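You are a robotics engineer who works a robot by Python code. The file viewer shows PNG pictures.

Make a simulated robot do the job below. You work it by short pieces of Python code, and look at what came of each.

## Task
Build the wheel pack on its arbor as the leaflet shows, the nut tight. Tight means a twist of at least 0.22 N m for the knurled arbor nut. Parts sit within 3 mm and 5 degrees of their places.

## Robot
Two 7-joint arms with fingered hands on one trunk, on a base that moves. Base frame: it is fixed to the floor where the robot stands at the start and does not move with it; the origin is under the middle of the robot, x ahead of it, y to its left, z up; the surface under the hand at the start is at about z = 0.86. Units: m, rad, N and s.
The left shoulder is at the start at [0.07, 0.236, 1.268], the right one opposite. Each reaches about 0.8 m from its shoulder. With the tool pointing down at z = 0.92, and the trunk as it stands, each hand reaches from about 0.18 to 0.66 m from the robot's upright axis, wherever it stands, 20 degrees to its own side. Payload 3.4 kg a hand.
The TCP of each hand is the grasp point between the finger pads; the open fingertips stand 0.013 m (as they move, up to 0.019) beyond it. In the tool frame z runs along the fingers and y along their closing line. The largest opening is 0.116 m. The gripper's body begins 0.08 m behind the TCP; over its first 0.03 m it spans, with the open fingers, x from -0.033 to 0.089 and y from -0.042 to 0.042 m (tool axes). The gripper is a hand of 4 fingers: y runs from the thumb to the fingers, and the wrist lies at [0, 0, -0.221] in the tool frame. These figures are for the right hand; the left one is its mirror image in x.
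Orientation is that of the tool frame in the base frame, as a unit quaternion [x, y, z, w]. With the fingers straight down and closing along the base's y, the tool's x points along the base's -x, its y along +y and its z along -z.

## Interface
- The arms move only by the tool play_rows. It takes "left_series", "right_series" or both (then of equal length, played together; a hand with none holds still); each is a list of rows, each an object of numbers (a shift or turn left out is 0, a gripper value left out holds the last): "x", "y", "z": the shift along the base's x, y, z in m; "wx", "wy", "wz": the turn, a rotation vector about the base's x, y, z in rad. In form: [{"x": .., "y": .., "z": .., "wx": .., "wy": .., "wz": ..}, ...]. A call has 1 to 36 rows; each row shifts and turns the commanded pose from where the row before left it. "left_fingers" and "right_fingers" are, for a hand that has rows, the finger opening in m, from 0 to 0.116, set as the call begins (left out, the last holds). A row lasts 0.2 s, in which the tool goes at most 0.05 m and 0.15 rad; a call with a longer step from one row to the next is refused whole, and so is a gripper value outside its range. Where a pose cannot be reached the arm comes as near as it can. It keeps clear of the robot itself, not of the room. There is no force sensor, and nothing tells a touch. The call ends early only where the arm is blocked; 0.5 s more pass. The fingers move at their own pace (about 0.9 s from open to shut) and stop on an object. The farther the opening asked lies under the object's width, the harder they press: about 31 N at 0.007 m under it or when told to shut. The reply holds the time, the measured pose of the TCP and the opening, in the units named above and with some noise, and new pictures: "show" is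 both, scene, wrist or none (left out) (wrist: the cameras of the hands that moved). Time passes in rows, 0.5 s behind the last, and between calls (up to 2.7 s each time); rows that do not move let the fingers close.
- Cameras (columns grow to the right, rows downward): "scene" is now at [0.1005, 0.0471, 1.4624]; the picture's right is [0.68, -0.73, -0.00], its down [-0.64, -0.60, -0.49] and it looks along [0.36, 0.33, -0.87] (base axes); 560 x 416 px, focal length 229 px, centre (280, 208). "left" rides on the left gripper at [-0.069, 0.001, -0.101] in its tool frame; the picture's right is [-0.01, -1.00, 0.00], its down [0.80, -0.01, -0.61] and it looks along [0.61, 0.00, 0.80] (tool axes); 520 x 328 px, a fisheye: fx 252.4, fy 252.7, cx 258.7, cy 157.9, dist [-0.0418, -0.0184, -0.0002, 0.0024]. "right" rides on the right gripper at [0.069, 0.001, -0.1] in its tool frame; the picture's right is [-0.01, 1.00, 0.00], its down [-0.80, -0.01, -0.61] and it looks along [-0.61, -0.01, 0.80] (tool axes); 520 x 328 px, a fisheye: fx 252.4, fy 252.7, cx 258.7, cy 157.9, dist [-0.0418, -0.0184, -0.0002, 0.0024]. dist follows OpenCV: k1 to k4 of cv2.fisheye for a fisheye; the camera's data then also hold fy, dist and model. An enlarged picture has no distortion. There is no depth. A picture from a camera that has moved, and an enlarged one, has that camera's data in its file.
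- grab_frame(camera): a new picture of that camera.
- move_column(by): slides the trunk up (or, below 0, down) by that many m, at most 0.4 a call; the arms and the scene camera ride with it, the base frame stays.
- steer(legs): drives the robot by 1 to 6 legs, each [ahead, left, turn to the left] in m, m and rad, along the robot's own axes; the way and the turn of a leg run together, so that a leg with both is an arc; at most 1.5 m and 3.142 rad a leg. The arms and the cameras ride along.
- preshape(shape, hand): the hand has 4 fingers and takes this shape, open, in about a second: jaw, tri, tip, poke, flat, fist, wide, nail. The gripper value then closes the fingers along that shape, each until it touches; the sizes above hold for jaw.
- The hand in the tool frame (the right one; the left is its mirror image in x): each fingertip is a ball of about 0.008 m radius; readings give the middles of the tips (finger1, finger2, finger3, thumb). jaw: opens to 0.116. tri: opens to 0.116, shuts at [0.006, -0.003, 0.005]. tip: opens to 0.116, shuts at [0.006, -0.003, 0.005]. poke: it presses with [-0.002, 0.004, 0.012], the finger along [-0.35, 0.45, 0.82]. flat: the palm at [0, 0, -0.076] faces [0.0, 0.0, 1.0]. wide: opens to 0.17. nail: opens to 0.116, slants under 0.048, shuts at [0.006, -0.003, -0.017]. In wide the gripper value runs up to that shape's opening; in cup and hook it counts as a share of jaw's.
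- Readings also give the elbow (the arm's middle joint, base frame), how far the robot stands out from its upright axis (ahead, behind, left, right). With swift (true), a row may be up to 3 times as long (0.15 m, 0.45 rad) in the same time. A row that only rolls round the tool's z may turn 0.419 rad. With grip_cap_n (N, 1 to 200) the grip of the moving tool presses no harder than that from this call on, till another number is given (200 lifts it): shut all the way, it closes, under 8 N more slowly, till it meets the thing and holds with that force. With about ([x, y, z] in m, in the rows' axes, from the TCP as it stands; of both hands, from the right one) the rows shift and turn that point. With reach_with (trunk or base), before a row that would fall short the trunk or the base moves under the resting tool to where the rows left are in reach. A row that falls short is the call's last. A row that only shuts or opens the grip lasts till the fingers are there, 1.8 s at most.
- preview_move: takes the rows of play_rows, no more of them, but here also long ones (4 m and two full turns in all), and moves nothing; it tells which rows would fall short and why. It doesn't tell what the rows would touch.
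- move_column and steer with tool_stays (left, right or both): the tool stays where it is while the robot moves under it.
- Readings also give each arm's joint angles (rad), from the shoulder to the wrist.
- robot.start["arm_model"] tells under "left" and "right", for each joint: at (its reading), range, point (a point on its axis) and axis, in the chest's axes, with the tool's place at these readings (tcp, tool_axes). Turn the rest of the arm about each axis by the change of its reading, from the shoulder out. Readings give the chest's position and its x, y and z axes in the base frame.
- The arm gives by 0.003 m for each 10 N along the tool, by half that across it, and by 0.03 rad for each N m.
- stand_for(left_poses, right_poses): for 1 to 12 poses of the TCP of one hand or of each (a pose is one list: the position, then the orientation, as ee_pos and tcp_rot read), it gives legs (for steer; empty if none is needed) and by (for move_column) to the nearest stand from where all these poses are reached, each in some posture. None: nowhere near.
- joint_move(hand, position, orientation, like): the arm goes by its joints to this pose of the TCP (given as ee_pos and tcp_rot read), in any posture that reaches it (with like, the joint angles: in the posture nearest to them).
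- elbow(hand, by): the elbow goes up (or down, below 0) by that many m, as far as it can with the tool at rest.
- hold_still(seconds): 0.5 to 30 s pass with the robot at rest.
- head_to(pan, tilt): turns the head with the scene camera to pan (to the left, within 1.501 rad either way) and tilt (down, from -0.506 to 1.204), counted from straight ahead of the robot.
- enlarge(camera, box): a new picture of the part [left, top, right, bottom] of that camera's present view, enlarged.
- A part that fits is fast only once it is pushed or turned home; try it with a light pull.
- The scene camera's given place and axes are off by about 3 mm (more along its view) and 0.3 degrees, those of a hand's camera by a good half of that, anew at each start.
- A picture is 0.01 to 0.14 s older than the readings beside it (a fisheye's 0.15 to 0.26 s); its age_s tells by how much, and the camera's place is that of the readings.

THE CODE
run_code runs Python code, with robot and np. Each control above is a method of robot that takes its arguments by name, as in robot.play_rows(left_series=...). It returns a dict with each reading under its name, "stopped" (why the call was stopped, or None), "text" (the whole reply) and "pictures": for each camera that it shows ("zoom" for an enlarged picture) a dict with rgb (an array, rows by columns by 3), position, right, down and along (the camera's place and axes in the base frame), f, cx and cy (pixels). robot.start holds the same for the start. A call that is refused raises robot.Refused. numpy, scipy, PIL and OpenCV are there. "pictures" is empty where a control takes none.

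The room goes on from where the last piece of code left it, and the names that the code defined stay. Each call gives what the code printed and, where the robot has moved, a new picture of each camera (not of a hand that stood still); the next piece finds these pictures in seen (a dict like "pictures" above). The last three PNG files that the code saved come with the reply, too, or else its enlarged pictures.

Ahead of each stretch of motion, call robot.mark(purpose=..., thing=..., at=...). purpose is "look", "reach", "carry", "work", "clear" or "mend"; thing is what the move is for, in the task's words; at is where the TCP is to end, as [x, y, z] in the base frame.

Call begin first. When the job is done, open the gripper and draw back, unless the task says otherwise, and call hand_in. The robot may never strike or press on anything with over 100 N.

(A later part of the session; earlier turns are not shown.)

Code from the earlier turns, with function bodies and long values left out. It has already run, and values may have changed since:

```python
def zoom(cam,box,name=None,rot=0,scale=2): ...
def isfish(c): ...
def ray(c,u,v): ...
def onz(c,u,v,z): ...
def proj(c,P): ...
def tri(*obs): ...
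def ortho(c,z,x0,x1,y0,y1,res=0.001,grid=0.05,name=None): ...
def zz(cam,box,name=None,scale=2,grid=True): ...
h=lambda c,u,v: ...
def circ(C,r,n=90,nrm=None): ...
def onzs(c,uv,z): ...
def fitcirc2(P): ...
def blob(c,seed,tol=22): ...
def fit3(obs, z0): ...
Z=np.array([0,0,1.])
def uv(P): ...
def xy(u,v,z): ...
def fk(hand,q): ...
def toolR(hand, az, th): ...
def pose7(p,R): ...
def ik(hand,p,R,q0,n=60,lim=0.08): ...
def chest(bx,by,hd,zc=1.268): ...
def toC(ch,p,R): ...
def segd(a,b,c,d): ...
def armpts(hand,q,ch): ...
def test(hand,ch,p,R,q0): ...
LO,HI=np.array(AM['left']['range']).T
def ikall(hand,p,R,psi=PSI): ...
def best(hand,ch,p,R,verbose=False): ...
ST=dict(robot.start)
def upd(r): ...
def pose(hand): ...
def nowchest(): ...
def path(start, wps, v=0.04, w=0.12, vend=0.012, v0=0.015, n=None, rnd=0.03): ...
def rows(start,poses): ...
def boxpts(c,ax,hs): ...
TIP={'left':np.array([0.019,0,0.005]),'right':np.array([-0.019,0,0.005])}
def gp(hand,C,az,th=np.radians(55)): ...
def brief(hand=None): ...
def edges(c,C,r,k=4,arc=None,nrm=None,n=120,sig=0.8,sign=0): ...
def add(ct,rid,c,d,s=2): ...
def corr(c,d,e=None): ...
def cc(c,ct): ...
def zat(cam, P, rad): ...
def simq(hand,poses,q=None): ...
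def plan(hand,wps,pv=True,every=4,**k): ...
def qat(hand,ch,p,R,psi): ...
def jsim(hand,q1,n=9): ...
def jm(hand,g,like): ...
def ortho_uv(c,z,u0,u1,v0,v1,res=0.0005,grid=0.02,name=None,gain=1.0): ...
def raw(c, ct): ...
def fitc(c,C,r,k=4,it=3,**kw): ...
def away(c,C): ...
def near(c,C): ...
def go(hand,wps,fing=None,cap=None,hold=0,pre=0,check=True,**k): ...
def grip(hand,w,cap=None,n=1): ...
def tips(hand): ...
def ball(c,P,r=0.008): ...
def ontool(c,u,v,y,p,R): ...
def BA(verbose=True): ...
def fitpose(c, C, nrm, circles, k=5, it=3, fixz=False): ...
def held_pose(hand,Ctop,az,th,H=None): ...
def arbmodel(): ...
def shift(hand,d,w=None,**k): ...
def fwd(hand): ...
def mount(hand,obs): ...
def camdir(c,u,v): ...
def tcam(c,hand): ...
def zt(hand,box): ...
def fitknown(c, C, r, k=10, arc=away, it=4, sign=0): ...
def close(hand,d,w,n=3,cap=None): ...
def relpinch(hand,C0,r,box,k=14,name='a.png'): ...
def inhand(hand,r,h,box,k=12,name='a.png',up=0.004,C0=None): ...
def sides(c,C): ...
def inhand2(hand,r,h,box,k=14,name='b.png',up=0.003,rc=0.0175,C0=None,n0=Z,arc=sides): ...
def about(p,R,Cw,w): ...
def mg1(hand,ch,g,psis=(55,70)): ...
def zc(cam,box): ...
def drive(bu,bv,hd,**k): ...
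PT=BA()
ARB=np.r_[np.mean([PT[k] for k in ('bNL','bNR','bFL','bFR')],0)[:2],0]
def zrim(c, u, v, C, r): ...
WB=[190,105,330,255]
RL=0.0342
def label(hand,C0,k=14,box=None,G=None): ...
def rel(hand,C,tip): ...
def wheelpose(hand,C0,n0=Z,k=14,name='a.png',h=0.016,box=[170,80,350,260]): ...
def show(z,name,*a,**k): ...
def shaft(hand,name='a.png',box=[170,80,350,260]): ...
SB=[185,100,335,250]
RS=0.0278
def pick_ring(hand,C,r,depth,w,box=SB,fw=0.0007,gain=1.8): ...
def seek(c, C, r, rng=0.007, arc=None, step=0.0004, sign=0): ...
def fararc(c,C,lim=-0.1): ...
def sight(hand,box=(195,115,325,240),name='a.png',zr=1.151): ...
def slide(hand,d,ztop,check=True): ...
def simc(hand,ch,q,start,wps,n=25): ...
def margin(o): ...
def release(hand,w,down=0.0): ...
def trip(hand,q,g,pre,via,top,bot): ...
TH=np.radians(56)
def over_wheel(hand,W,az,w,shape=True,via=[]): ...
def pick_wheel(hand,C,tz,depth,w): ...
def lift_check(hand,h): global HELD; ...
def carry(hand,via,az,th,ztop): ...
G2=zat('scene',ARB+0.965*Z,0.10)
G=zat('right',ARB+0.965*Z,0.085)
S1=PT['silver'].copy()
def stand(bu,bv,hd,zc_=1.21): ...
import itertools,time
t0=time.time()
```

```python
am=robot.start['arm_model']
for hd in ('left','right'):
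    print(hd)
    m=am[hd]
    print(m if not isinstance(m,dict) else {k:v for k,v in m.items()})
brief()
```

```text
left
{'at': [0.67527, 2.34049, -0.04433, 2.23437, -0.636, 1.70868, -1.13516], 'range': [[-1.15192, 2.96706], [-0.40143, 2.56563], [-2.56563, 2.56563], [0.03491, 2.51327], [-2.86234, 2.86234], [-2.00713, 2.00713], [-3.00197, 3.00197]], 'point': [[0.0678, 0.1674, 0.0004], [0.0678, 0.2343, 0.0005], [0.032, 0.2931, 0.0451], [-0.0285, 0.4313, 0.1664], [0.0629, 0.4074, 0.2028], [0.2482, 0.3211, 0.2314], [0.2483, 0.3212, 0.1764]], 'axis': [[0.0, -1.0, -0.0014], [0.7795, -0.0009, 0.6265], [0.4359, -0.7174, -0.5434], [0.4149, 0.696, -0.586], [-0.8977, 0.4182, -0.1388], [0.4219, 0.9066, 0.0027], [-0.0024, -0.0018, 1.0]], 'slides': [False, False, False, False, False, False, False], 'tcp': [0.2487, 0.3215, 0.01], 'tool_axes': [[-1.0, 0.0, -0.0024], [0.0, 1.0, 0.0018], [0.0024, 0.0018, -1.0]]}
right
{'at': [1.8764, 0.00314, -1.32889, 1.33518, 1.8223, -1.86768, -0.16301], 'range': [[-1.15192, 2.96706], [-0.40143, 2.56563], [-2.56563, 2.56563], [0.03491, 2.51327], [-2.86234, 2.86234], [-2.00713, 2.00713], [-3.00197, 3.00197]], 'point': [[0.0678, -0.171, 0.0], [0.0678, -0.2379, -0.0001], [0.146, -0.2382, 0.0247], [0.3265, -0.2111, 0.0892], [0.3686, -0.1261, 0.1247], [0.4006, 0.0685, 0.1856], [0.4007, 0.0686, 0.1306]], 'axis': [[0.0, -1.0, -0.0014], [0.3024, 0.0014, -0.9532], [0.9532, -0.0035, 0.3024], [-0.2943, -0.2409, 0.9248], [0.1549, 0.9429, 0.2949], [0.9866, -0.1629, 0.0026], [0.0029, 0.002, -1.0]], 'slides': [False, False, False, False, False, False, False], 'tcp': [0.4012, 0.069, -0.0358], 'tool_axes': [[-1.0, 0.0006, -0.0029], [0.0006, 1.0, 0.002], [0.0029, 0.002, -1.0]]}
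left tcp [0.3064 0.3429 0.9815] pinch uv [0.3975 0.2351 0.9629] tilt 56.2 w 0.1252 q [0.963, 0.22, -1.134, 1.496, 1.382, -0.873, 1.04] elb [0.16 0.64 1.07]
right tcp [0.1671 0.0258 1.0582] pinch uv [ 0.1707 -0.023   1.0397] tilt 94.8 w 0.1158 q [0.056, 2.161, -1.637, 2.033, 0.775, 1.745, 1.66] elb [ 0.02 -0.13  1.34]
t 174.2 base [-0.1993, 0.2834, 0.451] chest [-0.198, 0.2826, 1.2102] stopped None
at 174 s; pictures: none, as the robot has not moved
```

```python
B2=xy(0.342,-0.26,0.876)
def bestaz(hand,ch,Ps,azs,psis=(55,70)):
    r=[(round(float(min(mg1(hand,ch,gp(hand,P,az,TH),psis) for P in Ps)),2),round(float(az),2)) for az in azs];return max(r)
for bu,bv,hd in itertools.product([0.02,0.05,0.08],[0.22,0.27,0.32],[0.2,0.32,0.45]):
    ch=stand(bu,bv,hd)
    print(bu,bv,hd,'S1',bestaz('left',ch,[S1-0.004*Z],[-1.35,-1.5,-1.7]),'plL',bestaz('left',ch,[ARB+0.993*Z,ARB+1.17*Z],np.arange(-2.4,-1.2,0.15)),
      *[x for k in ('pink','blue','white','orange') for x in (k[:2],bestaz('left',ch,[PT[k]-0.009*Z],np.arange(-2.4,-0.3,0.2)))],
      'B2',bestaz('right',ch,[B2],np.arange(-0.6,2.4,0.2)),'plR',bestaz('right',ch,[ARB+1.02*Z,ARB+1.17*Z],np.arange(1.2,2.4,0.15)))
```

```text
0.02 0.22 0.2 S1 (0.79, -1.35) plL (0.5, -1.95) pi (0.34, -1.8) bl (0.54, -1.6) wh (0.24, -1.4) or (0.57, -0.8) B2 (0.53, 0.8) plR (0.62, 1.8)
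0.02 0.22 0.32 S1 (0.53, -1.35) plL (0.52, -1.8) pi (0.39, -1.8) bl (0.56, -1.6) wh (0.33, -1.2) or (0.67, -0.8) B2 (0.37, 1.0) plR (0.55, 1.95)
0.02 0.22 0.45 S1 (-1.0, -1.35) plL (0.58, -1.8) pi (0.47, -1.6) bl (0.58, -1.4) wh (0.49, -1.2) or (0.71, -0.8) B2 (0.31, 1.0) plR (0.5, 1.95)
0.02 0.27 0.2 S1 (0.68, -1.35) plL (0.55, -1.95) pi (0.37, -2.0) bl (0.53, -1.6) wh (0.25, -1.4) or (0.54, -1.0) B2 (0.51, 0.8) plR (0.56, 1.8)
0.02 0.27 0.32 S1 (0.33, -1.35) plL (0.57, -1.95) pi (0.41, -1.8) bl (0.57, -1.6) wh (0.41, -1.4) or (0.61, -0.8) B2 (0.45, 0.8) plR (0.49, 1.95)
0.02 0.27 0.45 S1 (-1.0, -1.35) plL (0.63, -1.8) pi (0.49, -1.8) bl (0.62, -1.6) wh (0.47, -1.4) or (0.64, -0.8) B2 (0.31, 0.8) plR (0.47, 1.95)
0.02 0.32 0.2 S1 (0.54, -1.35) plL (0.62, -1.95) pi (0.39, -2.0) bl (0.57, -1.8) wh (0.34, -1.6) or (0.58, -1.0) B2 (0.6, 0.6) plR (0.5, 1.65)
0.02 0.32 0.32 S1 (-1.0, -1.35) plL (0.63, -1.8) pi (0.49, -2.0) bl (0.6, -1.8) wh (0.41, -1.6) or (0.6, -1.0) B2 (0.44, 0.6) plR (0.48, 1.8)
0.02 0.32 0.45 S1 (-1.0, -1.35) plL (0.65, -1.65) pi (0.5, -2.0) bl (0.61, -1.6) wh (0.45, -1.6) or (0.64, -1.0) B2 (0.32, 0.8) plR (0.43, 1.95)
0.05 0.22 0.2 S1 (0.79, -1.5) plL (0.47, -2.1) pi (0.32, -1.8) bl (0.52, -1.6) wh (0.19, -1.4) or (0.46, -0.8) B2 (0.44, 0.8) plR (0.56, 1.95)
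0.05 0.22 0.32 S1 (0.69, -1.35) plL (0.5, -1.95) pi (0.37, -1.8) bl (0.55, -1.6) wh (0.25, -1.2) or (0.65, -0.8) B2 (0.33, 1.0) plR (0.51, 1.95)
0.05 0.22 0.45 S1 (0.39, -1.35) plL (0.52, -1.8) pi (0.41, -1.8) bl (0.57, -1.6) wh (0.42, -1.2) or (0.69, -0.8) B2 (0.26, 1.0) plR (0.48, 2.1)
0.05 0.27 0.2 S1 (0.71, -1.5) plL (0.53, -2.1) pi (0.33, -2.0) bl (0.5, -1.6) wh (0.19, -1.4) or (0.51, -1.0) B2 (0.46, 0.8) plR (0.5, 1.95)
0.05 0.27 0.32 S1 (0.56, -1.35) plL (0.55, -1.95) pi (0.4, -2.0) bl (0.53, -1.6) wh (0.31, -1.4) or (0.58, -0.8) B2 (0.38, 0.8) plR (0.47, 1.95)
0.05 0.27 0.45 S1 (-1.0, -1.35) plL (0.57, -1.8) pi (0.42, -2.0) bl (0.57, -1.6) wh (0.43, -1.4) or (0.6, -0.8) B2 (0.27, 0.8) plR (0.44, 2.1)
0.05 0.32 0.2 S1 (0.63, -1.35) plL (0.58, -2.1) pi (0.38, -2.2) bl (0.53, -1.8) wh (0.24, -1.6) or (0.46, -1.0) B2 (0.54, 0.6) plR (0.48, 1.8)
0.05 0.32 0.32 S1 (0.41, -1.35) plL (0.63, -1.95) pi (0.42, -2.2) bl (0.56, -1.8) wh (0.37, -1.6) or (0.57, -1.0) B2 (0.38, 0.6) plR (0.45, 1.95)
0.05 0.32 0.45 S1 (-1.0, -1.35) plL (0.64, -1.8) pi (0.49, -2.0) bl (0.61, -1.8) wh (0.43, -1.6) or (0.6, -1.0) B2 (0.27, 0.8) plR (0.37, 2.1)
0.08 0.22 0.2 S1 (0.75, -1.7) plL (0.42, -2.25) pi (0.24, -1.8) bl (0.5, -1.6) wh (0.13, -1.2) or (0.39, -1.0) B2 (0.36, 0.8) plR (0.51, 1.95)
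0.08 0.22 0.32 S1 (0.72, -1.35) plL (0.48, -2.1) pi (0.3, -1.8) bl (0.52, -1.6) wh (0.2, -1.4) or (0.56, -0.8) B2 (0.28, 1.0) plR (0.5, 2.1)
0.08 0.22 0.45 S1 (0.56, -1.35) plL (0.51, -1.95) pi (0.38, -1.8) bl (0.55, -1.6) wh (0.32, -1.2) or (0.65, -0.8) B2 (0.21, 1.0) plR (0.47, 2.25)
0.08 0.27 0.2 S1 (0.74, -1.5) plL (0.48, -2.25) pi (0.26, -2.2) bl (0.51, -1.8) wh (0.14, -1.4) or (0.41, -1.0) B2 (0.42, 0.8) plR (0.47, 1.95)
0.08 0.27 0.32 S1 (0.66, -1.35) plL (0.54, -2.1) pi (0.31, -2.0) bl (0.52, -1.8) wh (0.22, -1.4) or (0.53, -1.0) B2 (0.32, 0.8) plR (0.45, 2.1)
0.08 0.27 0.45 S1 (0.43, -1.35) plL (0.56, -1.95) pi (0.41, -2.0) bl (0.53, -1.6) wh (0.38, -1.4) or (0.58, -1.0) B2 (0.23, 0.8) plR (0.4, 2.25)
0.08 0.32 0.2 S1 (0.68, -1.5) plL (0.53, -2.25) pi (0.32, -2.4) bl (0.5, -1.8) wh (0.17, -1.6) or (0.42, -1.2) B2 (0.46, 0.6) plR (0.46, 1.95)
0.08 0.32 0.32 S1 (0.54, -1.35) plL (0.59, -2.1) pi (0.37, -2.2) bl (0.52, -1.8) wh (0.3, -1.6) or (0.54, -1.0) B2 (0.32, 0.6) plR (0.39, 2.1)
0.08 0.32 0.45 S1 (0.26, -1.35) plL (0.62, -1.95) pi (0.44, -2.2) bl (0.56, -1.8) wh (0.37, -1.6) or (0.56, -1.0) B2 (0.24, 0.6) plR (0.31, 2.25)
at 174 s; pictures: none, as the robot has not moved
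```

```python
r=robot.grab_frame(camera='left');print(r.keys());print(r['text'][:600])
NS=(0.02,0.27,0.28)
ch0=nowchest();ch1=stand(*NS,ch0[0][2])
def carryover(g,cha,chb):
    p,R=toC(cha,*g);return chb[1]@p+chb[0],chb[1]@R
gS=gp('left',S1+0.085*Z,-1.4,TH)
g0=carryover(gS,ch1,ch0);print(uv(g0[0]+g0[1]@TIP['left']))
p,R=pose('left');f,rt=fwd('left')
wps=[(p-0.075*f+0.03*Z,R),gp('left',xy(0.44,0.39,1.0),-1.3,TH),g0]
plan('left',wps)
q1,o=simc('left',ch0,np.array(ST['left_joint angles']),pose('left'),wps);print(margin(o),q1.round(2))
g=gp('left',S1-0.004*Z,-1.4,TH)
q2,o=simc('left',ch1,q1,gS,[g]);print(margin(o),q2.round(2))
for az in (-1.6,-1.8,-2.0):
    q3,o=simc('left',ch1,q2,g,[gp('left',S1+0.06*Z,-1.4,TH),gp('left',xy(0.52,0.25,1.17),(az-1.4)/2,TH),gp('left',ARB+1.172*Z,az,TH)]);q4,o2=simc('left',ch1,q3,gp('left',ARB+1.172*Z,az,TH),[gp('left',ARB+0.993*Z,az,TH)]);print(az,margin(o),q3.round(2),margin(o2),q4.round(2))
```

```text
dict_keys(['stopped', 'text', 'taken', 'pictures'])
taken
[0.5404 0.3842 0.9666]
left 10 rows
   0 True [ 0.96  0.27 -1.11  1.54  1.41 -0.89  1.03] [0.16 0.65 1.07] 0.075
   4 True [ 0.96  0.51 -0.96  1.56  1.63 -1.02  0.84] [0.14 0.71 1.08] 0.194
   8 True [ 1.1   0.22 -0.93  0.91  1.7  -1.06  0.53] [0.18 0.64 1.1 ] 0.233
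   9 True [ 1.13  0.17 -0.93  0.81  1.71 -1.06  0.48] [0.19 0.63 1.11] 0.238
   every row is in reach
(0.57, True, 0.51, -0.88) [ 1.13  0.17 -0.92  0.81  1.71 -1.06  0.48]
(0.39, True, 0.17, -1.02) [ 1.09  0.01 -0.88  0.42  1.77 -1.02  0.14]
-1.6 (0.4, True, 0.69, -1.02) [ 1.18  0.69 -0.79  2.11  1.8  -1.21  1.34] (0.33, True, 0.8, -0.93) [ 0.78  0.8  -0.98  2.14  1.56 -0.93  1.03]
-1.8 (0.44, True, 0.61, -1.02) [ 1.18  0.61 -0.78  1.96  1.93 -1.33  1.1 ] (0.48, True, 0.71, -1.11) [ 0.79  0.71 -0.93  2.    1.74 -1.11  0.77]
-2.0 (0.44, True, 0.52, -1.02) [ 1.2   0.51 -0.78  1.81  2.03 -1.48  0.9 ] (0.54, True, 0.61, -1.3) [ 0.83  0.61 -0.92  1.84  1.84 -1.3   0.57]
at 174 s; pictures: scene
```

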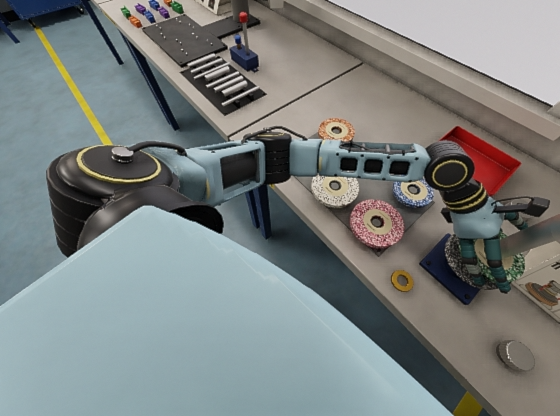

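```python
NS=(0.035,0.27,0.27);ch1=stand(*NS,ch0[0][2])
gS=gp('left',S1+0.085*Z,-1.4,TH);g0=carryover(gS,ch1,ch0)
wps=[(p-0.075*f+0.03*Z,R),gp('left',xy(0.44,0.39,1.0),-1.3,TH),g0]
robot.mark(purpose='reach',thing='silver spacer',at=gp('left',S1,-1.4,TH)[0].tolist())
r=go('left',wps,fing=0.136,pre=1,v=0.035,v0=0.008,rnd=0.04);brief('left')
if r and not r['stopped']:
    drive(*NS);brief()
    C=S1.copy();G=zt('left',[170,70,350,250]);C,m,n=fitknown(G,C,RS,k=18);print(uv(C),m,n);show(G,'a.png',curves=[circ(C,RS)])
```

```text
left tcp [0.3799 0.5268 0.9865] pinch uv [0.5243 0.3863 0.968 ] tilt 55.9 w 0.1356 q [1.077, 0.25, -0.925, 0.988, 1.665, -1.047, 0.583] elb [0.17 0.65 1.1 ]
t 177.7 base [-0.1993, 0.2835, 0.451] chest [-0.1982, 0.2818, 1.2107] stopped None
base uv [0.0325 0.2709 0.    ] 0.268 None
left tcp [0.5605 0.3998 0.9868] pinch uv [0.6568 0.2092 0.9683] tilt 55.7 w 0.1356 q [1.075, 0.253, -0.927, 0.995, 1.663, -1.044, 0.588] elb [0.36 0.54 1.09]
right tcp [ 0.2596 -0.0535  1.0597] pinch uv [ 0.2344 -0.1282  1.0412] tilt 94.8 w 0.1158 q [0.054, 2.166, -1.637, 2.039, 0.775, 1.747, 1.662] elb [ 0.07 -0.21  1.34]
t 179.8 base [-0.0545, 0.2673, 0.268] chest [-0.0525, 0.2661, 1.2101] stopped None
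[0.6586 0.2127 0.8838] 2.1009993262065263e-06 71
at 180 s; pictures: scene, right, left, a.png
```

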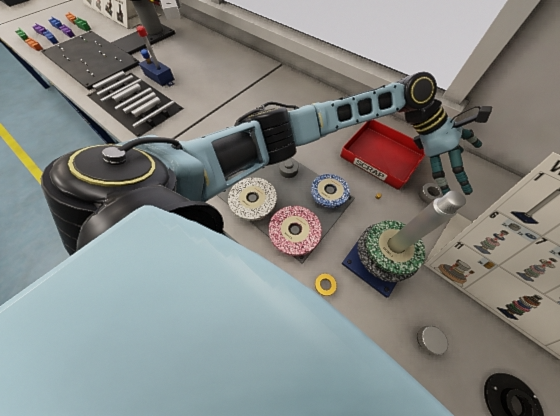

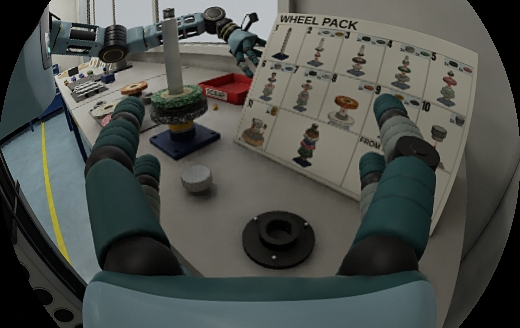

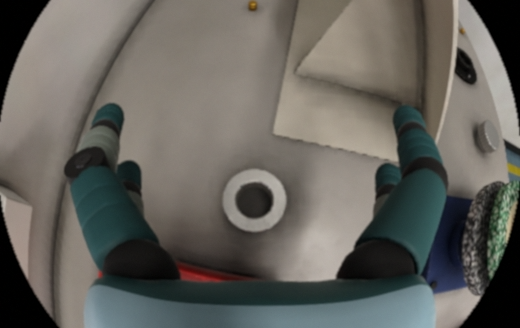

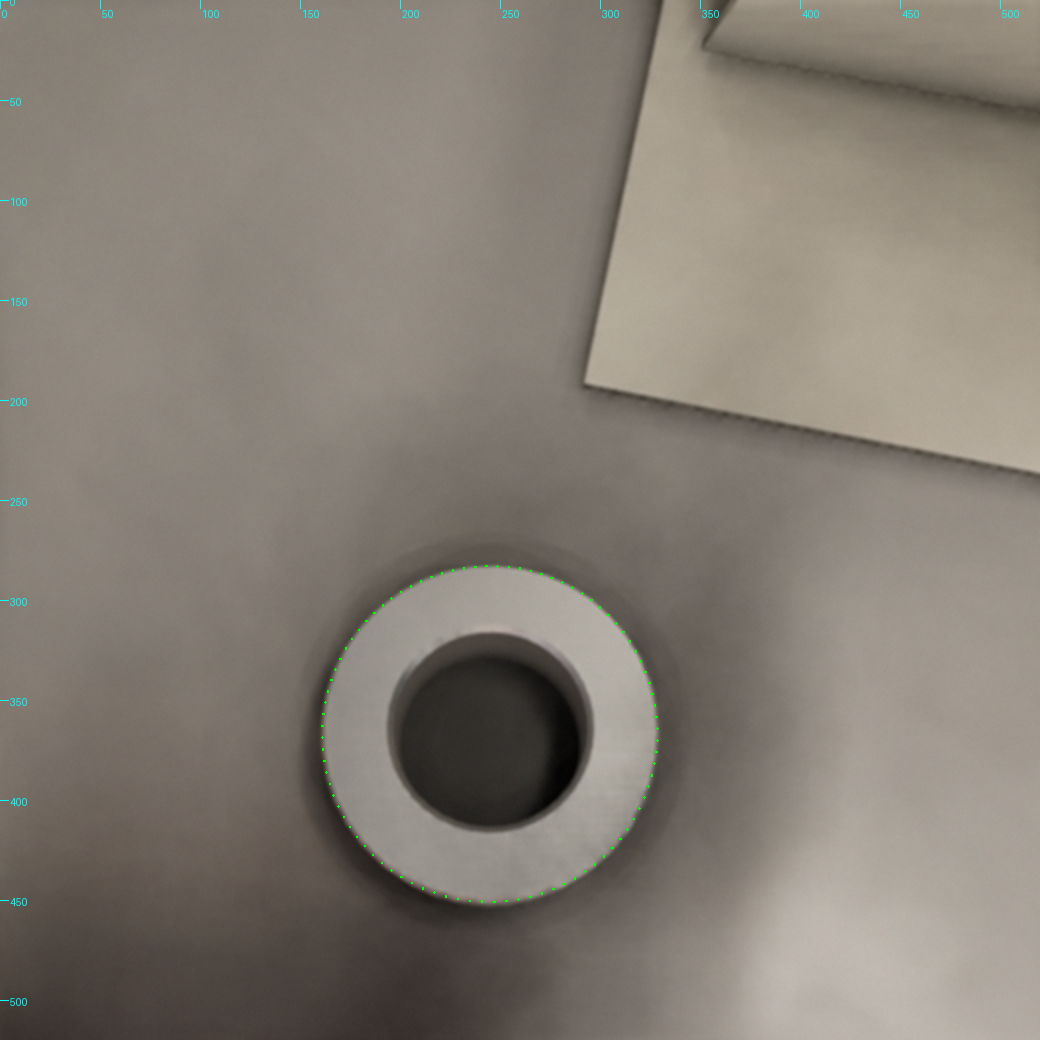

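```python
def pick_ring(hand,C,r,depth,w,box=SB,fw=0.0007,gain=1.8,fing=None,R=None):
    p,R0_=pose(hand);R=R0_ if R is None else R;f=R[:,2]*[1,1,0];f/=np.linalg.norm(f)
    g=C-depth*Z-fw*f-R@TIP[hand]
    wps=[(g+0.03*Z,R),(g,R)] if p[2]-g[2]>0.05 else [(g,R)]
    if go(hand,wps,v=0.02,vend=0.004,fing=fing) is None: return None
    G=zt(hand,box);C,m,n=fitknown(G,C,r,k=18);d=rel(hand,C,TIP[hand]);show(G,'a.png',curves=[circ(C,r)],gain=gain)
    e=d-depth*Z-fw*f
    if np.linalg.norm(e)>0.005 or m>0.0003: print('check first',e,m);return None
    close(hand,e,w,n=3);print('closed',ST[hand+'_grip_width'],ST[hand+'_fingertips']);return C
S1=C.copy()
Cc=pick_ring('left',S1,RS,0.005,0.038,fing=0.072,gain=1.0);brief('left')
if Cc is not None: HELD=inhand('left',RS,0.023,SB,name='b.png',up=0.005)
```

```text
part rel pinch: fwd 2.2 right 0.7 up 4.0 mm [0.6596 0.2115 0.8837]
closed 0.0359 [[-0.0186, 0.0093, -0.0016], [0.0189, 0.0324, 0.0047], [0.0194, -0.0342, 0.0053], [-0.0189, -0.0162, 0.0012]]
left tcp [0.564  0.4033 0.8972] pinch uv [0.6612 0.2114 0.8787] tilt 55.8 w 0.0359 q [0.983, 0.138, -0.883, 0.724, 1.688, -0.995, 0.305] elb [0.35 0.5  1.07]
t 183.0 base [-0.0545, 0.2673, 0.268] chest [-0.052, 0.2663, 1.2085] stopped None
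held: fwd -1.2 right 0.6 up 4.3 mm; res 0.15
at 183 s; pictures: scene, left, a.png, b.png
```

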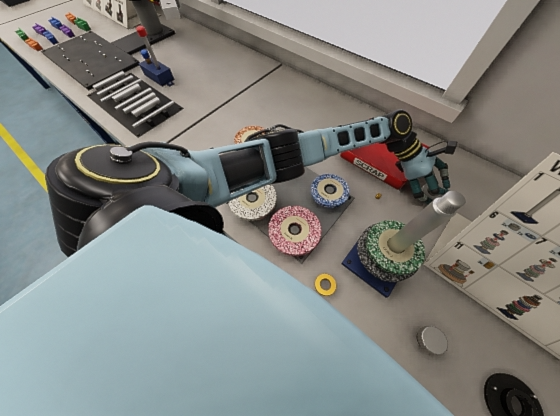

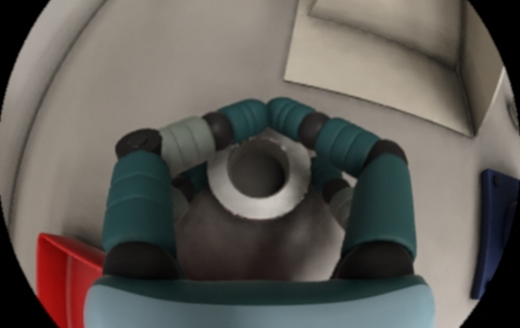

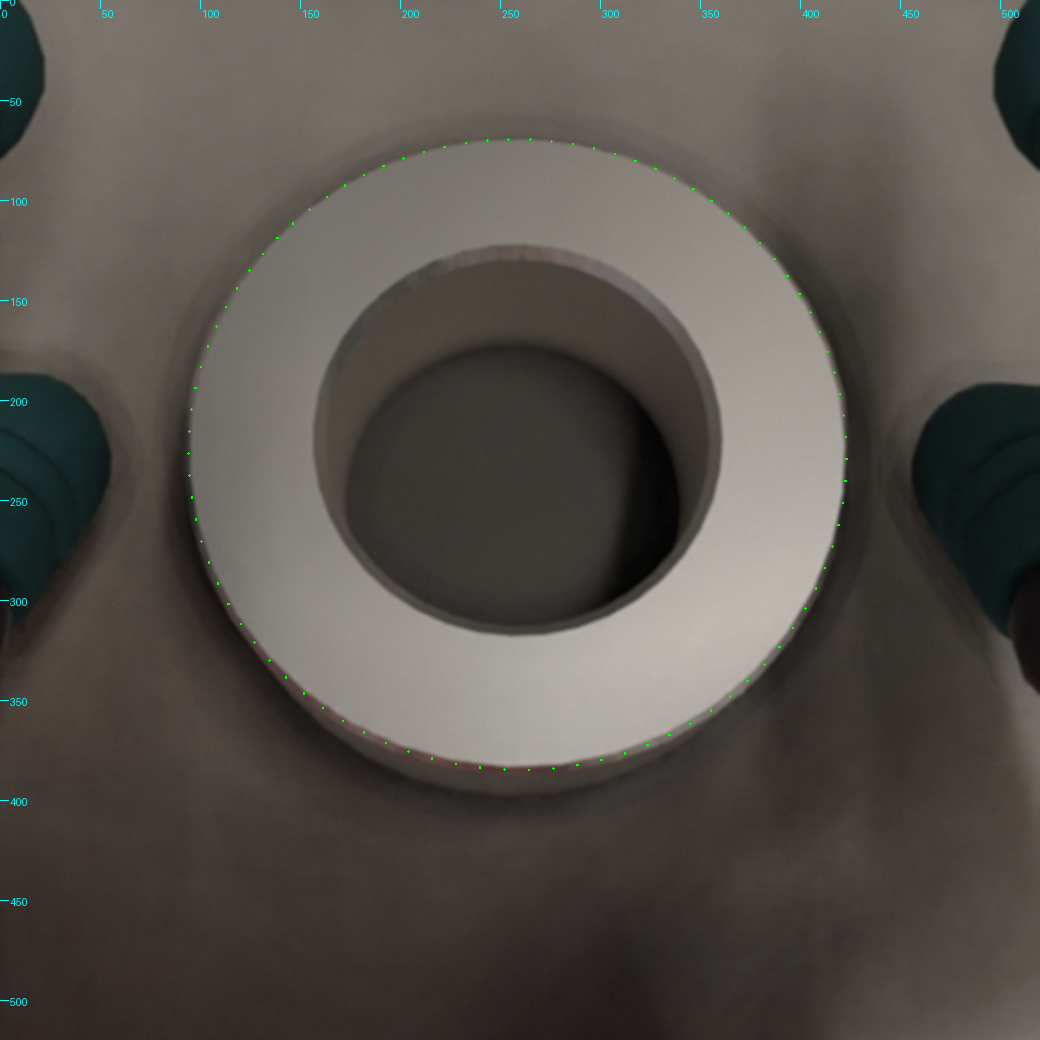

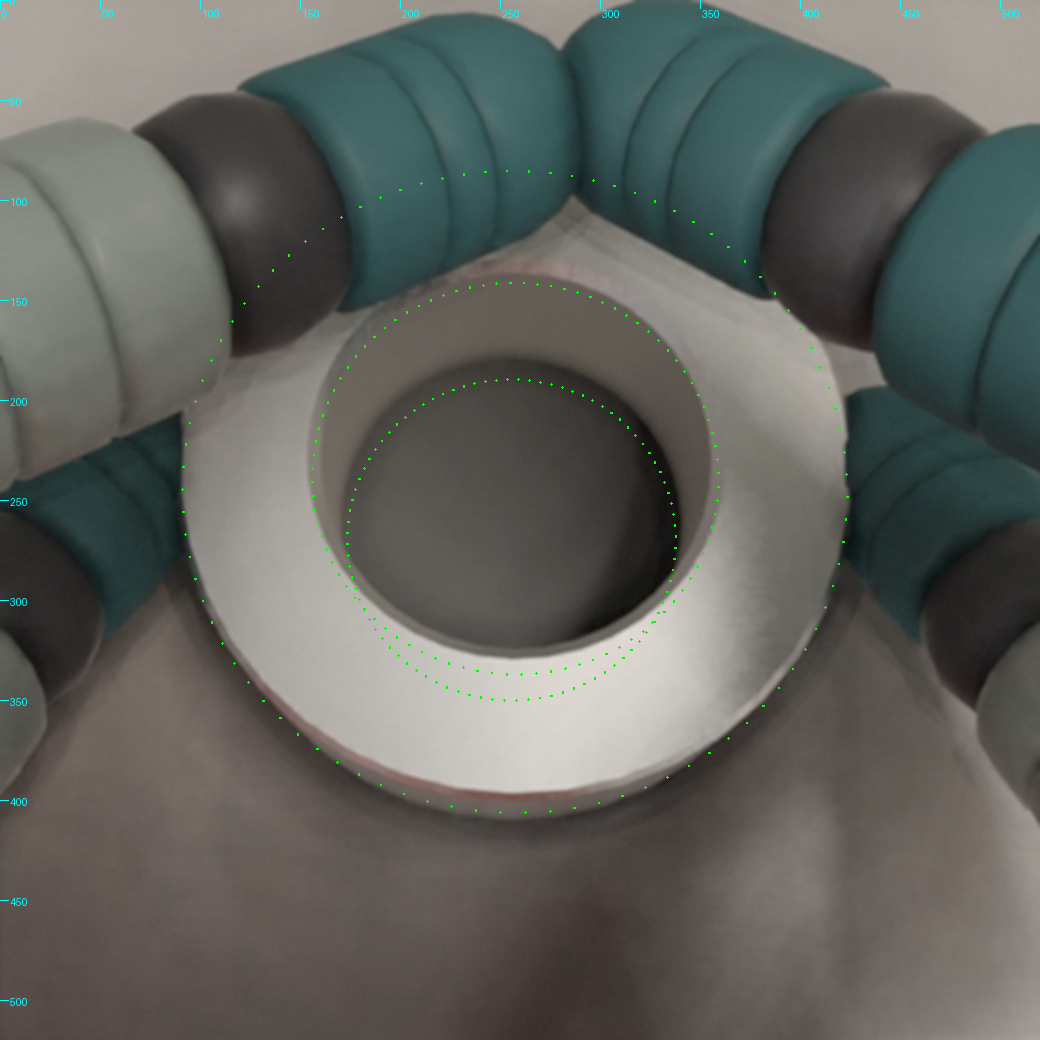

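```python
robot.mark(purpose='carry',thing='silver spacer',at=gp('left',ARB+0.991*Z,-1.9,TH)[0].tolist())
shift('left',0.03*Z,v=0.013,v0=0.004,vend=0.012);print(ST['left_grip_width'],ST['left_fingertips'])
HELD=inhand('left',RS,0.023,SB,name='b.png',up=0.005)
```

```text
0.041 [[-0.0182, 0.0256, 0.004], [0.0189, 0.0324, 0.0047], [0.0192, -0.0334, 0.0056], [-0.019, -0.0265, 0.0046]]
held: fwd 1.3 right -0.1 up 4.7 mm; res 0.10
at 185 s; pictures: scene, left, b.png
```

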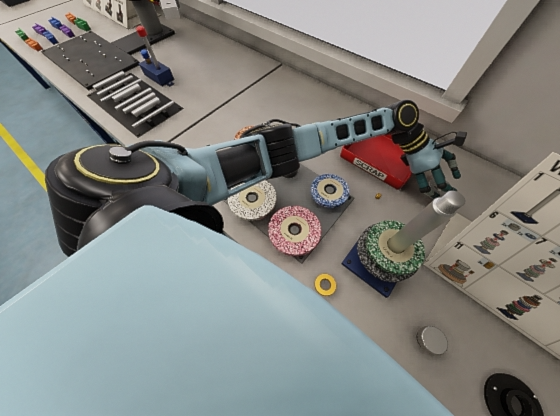

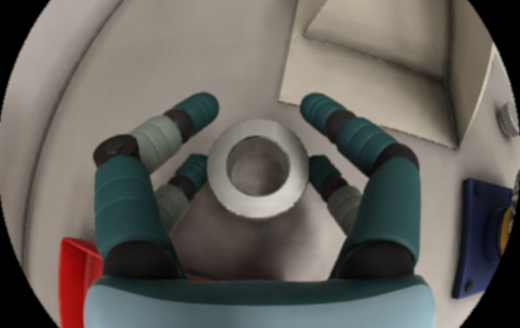

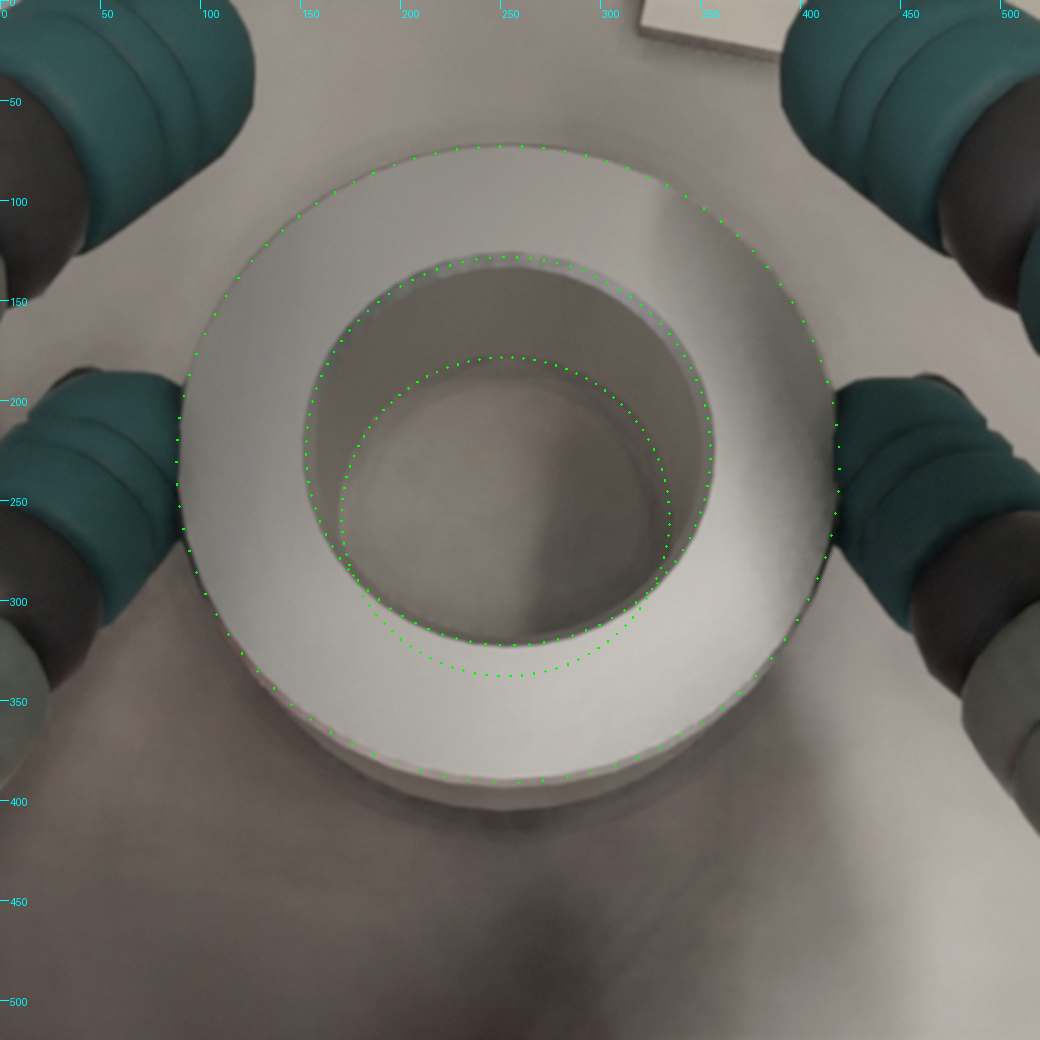

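```python
r=carry('left',[(xy(0.62,0.25,1.03),-1.5),(xy(0.50,0.255,1.195),-1.75)],-1.9,TH,1.184)
HELD=inhand('left',RS,0.023,SB,name=None,up=0.005)
d=sight('left');print(d)
```

```text
left tcp [0.3028 0.3429 1.2003] pinch uv [0.3976 0.2361 1.1818] tilt 56.0 w 0.041 q [1.18, 0.583, -0.742, 1.965, 1.983, -1.395, 1.073] elb [0.35 0.62 1.14]
t 188.3 base [-0.0545, 0.2673, 0.268] chest [-0.0525, 0.2664, 1.2089] stopped None
held: fwd 0.4 right -0.1 up 4.6 mm; res 0.08
arbor rel bore: fwd -0.3 right -0.4 mm, part top above rim 35.3 mm; r 12.0 res 0.02 n 64 [0.398  0.2358 1.151 ]
[ 0.0004053   0.00032708 -0.        ]
at 188 s; pictures: scene, left, a.png
```

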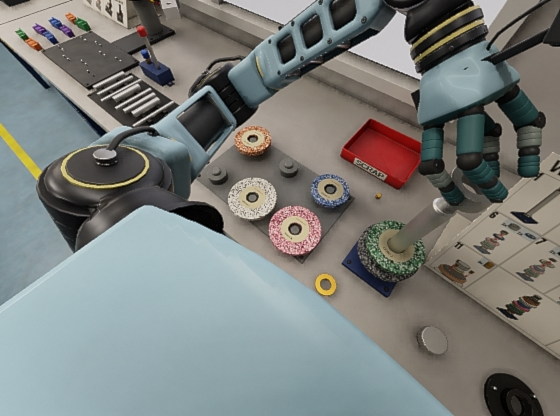

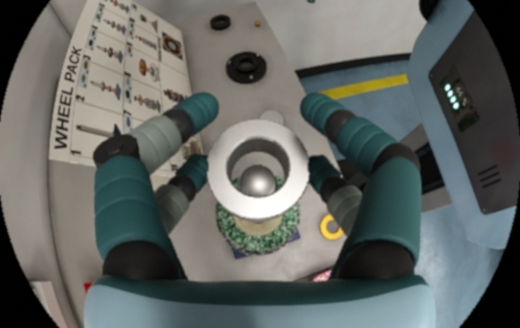

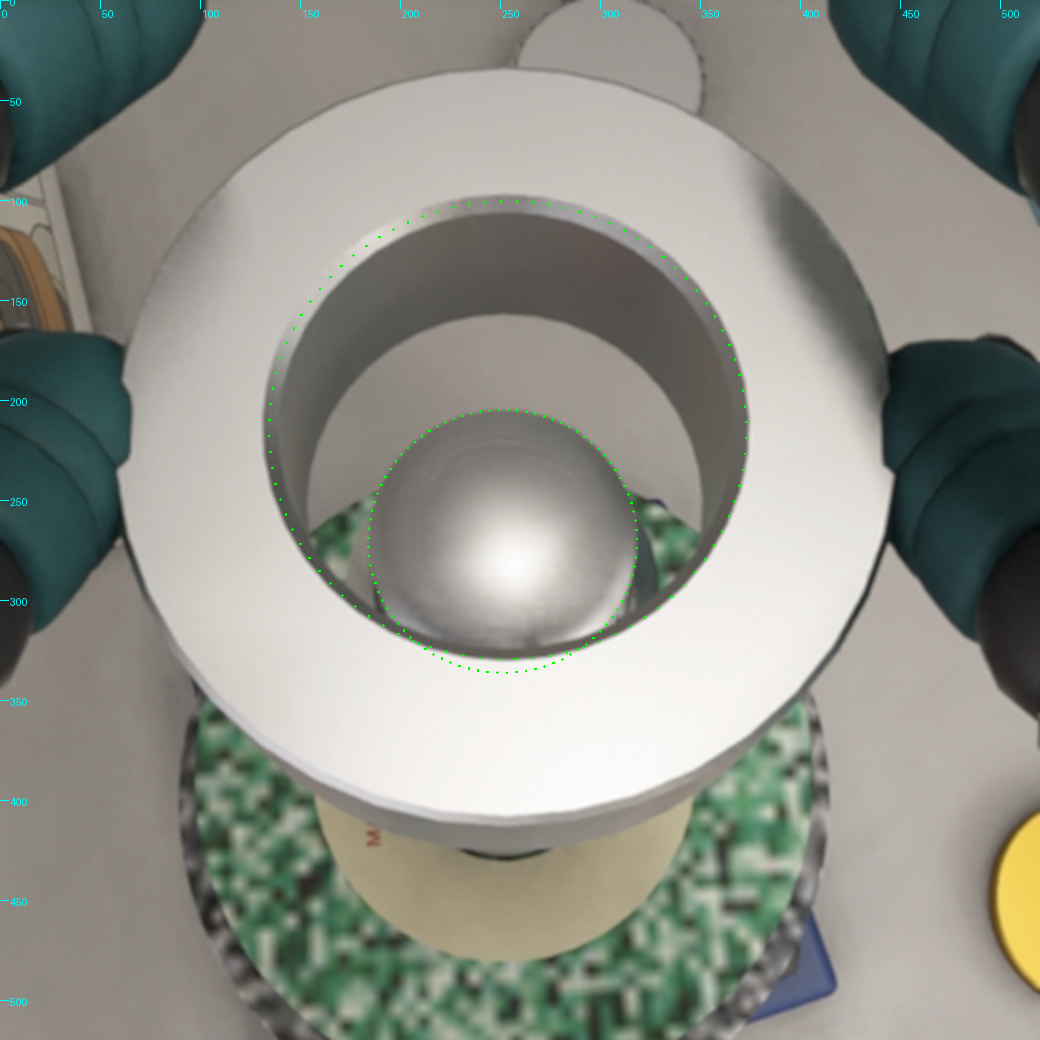

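```python
r=slide('left',d,0.998);brief('left')
H2=inhand('left',RS,0.023,SB,name='b.png',up=0.005)
G=zat('right',ARB+0.98*Z,0.075);show(G,'a.png',curves=[circ(ARB+0.996*Z,RS),circ(ARB+0.9732*Z,RS),circ(ARB+0.9732*Z,0.055)])
```

```text
part top at [0.3981 0.236  0.9982] None
left tcp [0.3032 0.3434 1.0122] pinch uv [0.3981 0.2364 0.9936] tilt 56.0 w 0.041 q [0.752, 0.689, -0.887, 2.004, 1.758, -1.196, 0.709] elb [0.29 0.65 1.06]
t 191.4 base [-0.0545, 0.2673, 0.268] chest [-0.0523, 0.2655, 1.2105] stopped None
held: fwd 2.0 right 0.0 up 3.9 mm; res 0.15
at 191 s; pictures: scene, left, b.png, a.png
```

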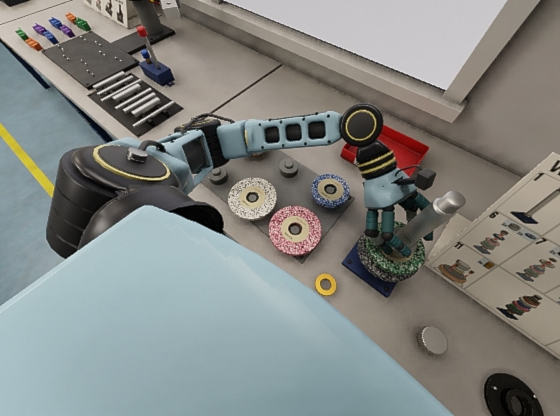

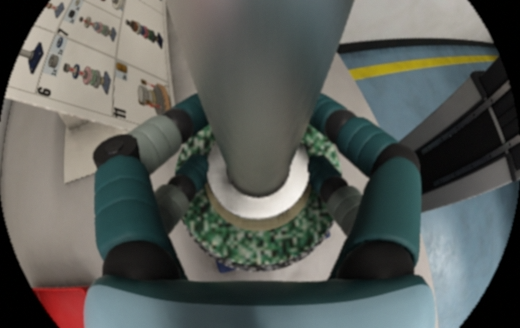

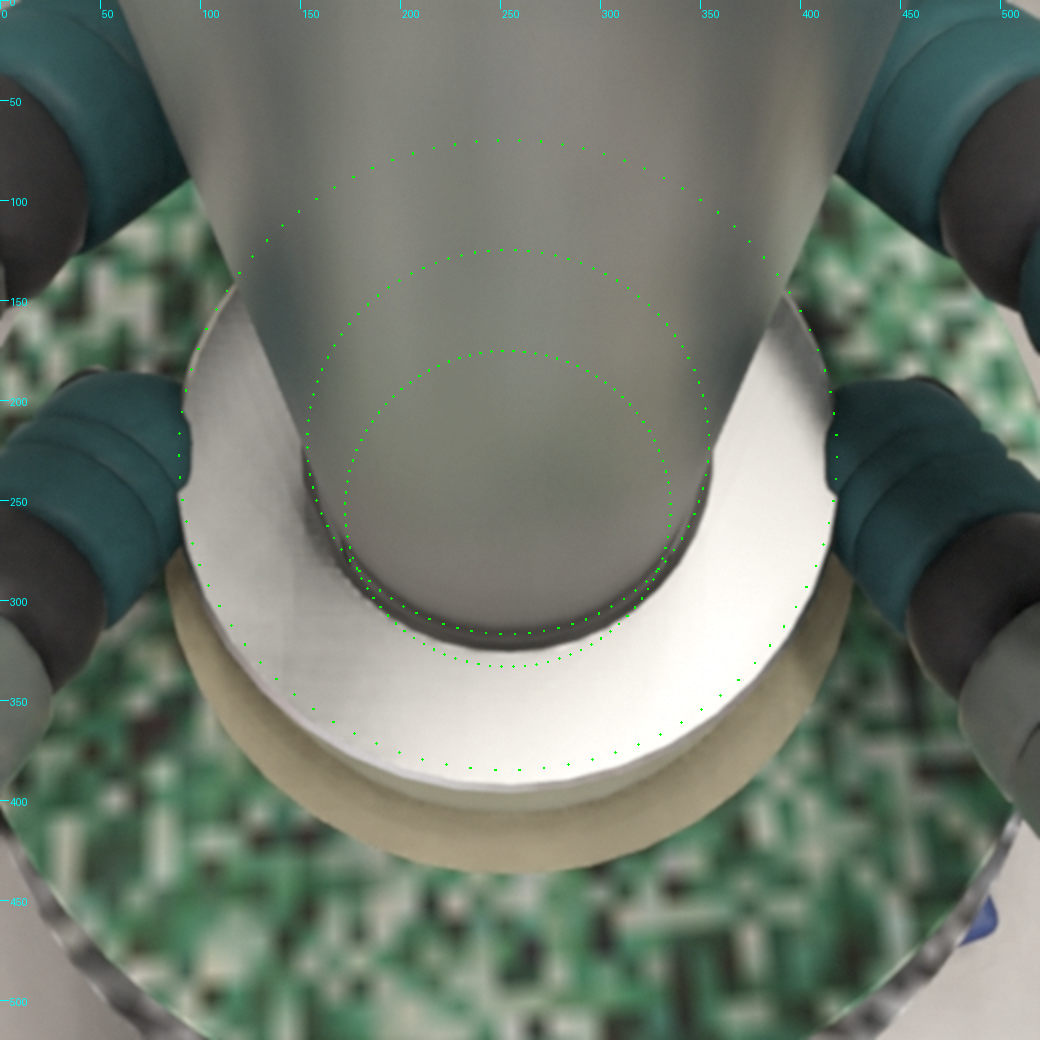

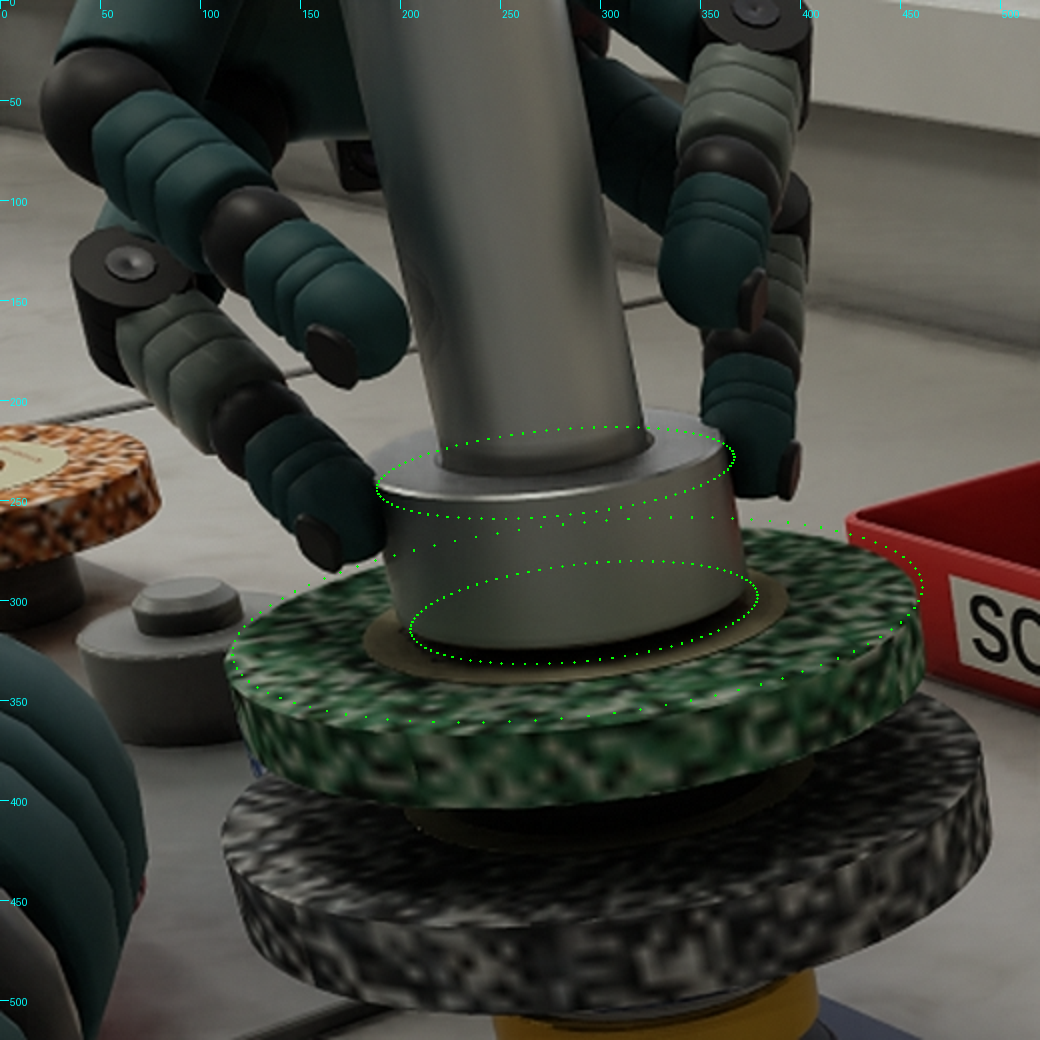

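```python
q=np.array(ST['left_joint angles'])
for az,azp in ((-1.7,-1.9),(-1.9,-1.9),(-2.1,-2.0)):
    W=PT['pink'];print(az)
    trip('left',q,gp('left',W-0.009*Z,az,TH),gp('left',W+0.03*Z,az,TH),[gp('left',xy(0.35,0.40,1.05),az,TH),gp('left',xy(0.38,0.33,1.18),azp,TH)],gp('left',ARB+1.17*Z,azp,TH),gp('left',ARB+1.0*Z,azp,TH))
print(RL,WB)
```

```text
-1.7
(0.21, True, 1.66, -0.75) [ 0.05  1.59 -0.71  2.23  2.38 -0.75 -0.15] (0.14, True, 1.77, -0.75) [ 1.14  0.59 -0.74  1.96  1.97 -1.4   1.04] (0.49, True, 0.69, -1.21)
-1.9
(0.31, True, 1.47, -1.03) [ 0.14  1.42 -0.67  2.13  2.22 -1.03 -0.09] (0.26, True, 1.52, -1.03) [ 1.18  0.62 -0.79  1.96  2.01 -1.36  1.02] (0.49, True, 0.72, -1.17)
-2.1
(0.4, True, 1.3, -1.2) [ 0.27  1.26 -0.71  2.03  2.12 -1.29 -0.09] (0.37, True, 1.32, -1.29) [ 1.2   0.58 -0.81  1.89  2.07 -1.42  0.92] (0.57, True, 0.67, -1.25)
0.0342 [190, 105, 330, 255]
at 191 s; pictures: none, as the robot has not moved
```

```python
def leave(hand,down,fing,wps,back=0.07,up=0.015,nextmark=None,thing='',pre=2,**k):
    # set down, open, draw back from the shaft and flow on to the next waypoints
    if down>0.0005: upd(robot.play_rows(**{hand+'_series':[dict(z=-float(down))]}))
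    p,R=pose(hand);f,rt=fwd(hand);w=[(p-back*f+up*Z,R)]+wps
    robot.mark(purpose='clear',thing=thing,at=w[0][0].tolist())
    close(hand,[0,0,0],fing,n=1)
    if nextmark: robot.mark(purpose='reach',thing=nextmark[0],at=list(map(float,nextmark[1])))
    r=go(hand,w,v=0.035,v0=0.008,rnd=0.04,**k);brief(hand);return r
W=PT['pink'];az=-2.2
leave('left',0.003,0.142,[gp('left',xy(0.37,0.40,0.975),az,TH),gp('left',W+0.03*Z,az,TH)],thing='silver spacer',nextmark=('pink wheel',gp('left',W-0.009*Z,az,TH)[0]))
C,G=label('left',W,k=18);show(G,'b.png',curves=[circ(C,RL)]);print('wheel',uv(C),'known',uv(W))
G=zat('right',ARB+0.98*Z,0.075);show(G,'a.png',curves=[circ(ARB+0.995*Z,RS),circ(ARB+0.972*Z,RS),circ(ARB+0.972*Z,0.055)])
```

```text
left tcp [0.1704 0.5012 0.9554] pinch uv [0.3235 0.4271 0.9368] tilt 56.0 w 0.1426 q [0.374, 1.25, -0.681, 2.068, 2.155, -1.426, -0.026] elb [0.19 0.75 1.12]
t 196.0 base [-0.0545, 0.2673, 0.268] chest [-0.053, 0.2666, 1.2097] stopped None
wheel [0.323  0.4261 0.9052] known [0.3237 0.426  0.9049]
at 196 s; pictures: scene, left, b.png, a.png
```

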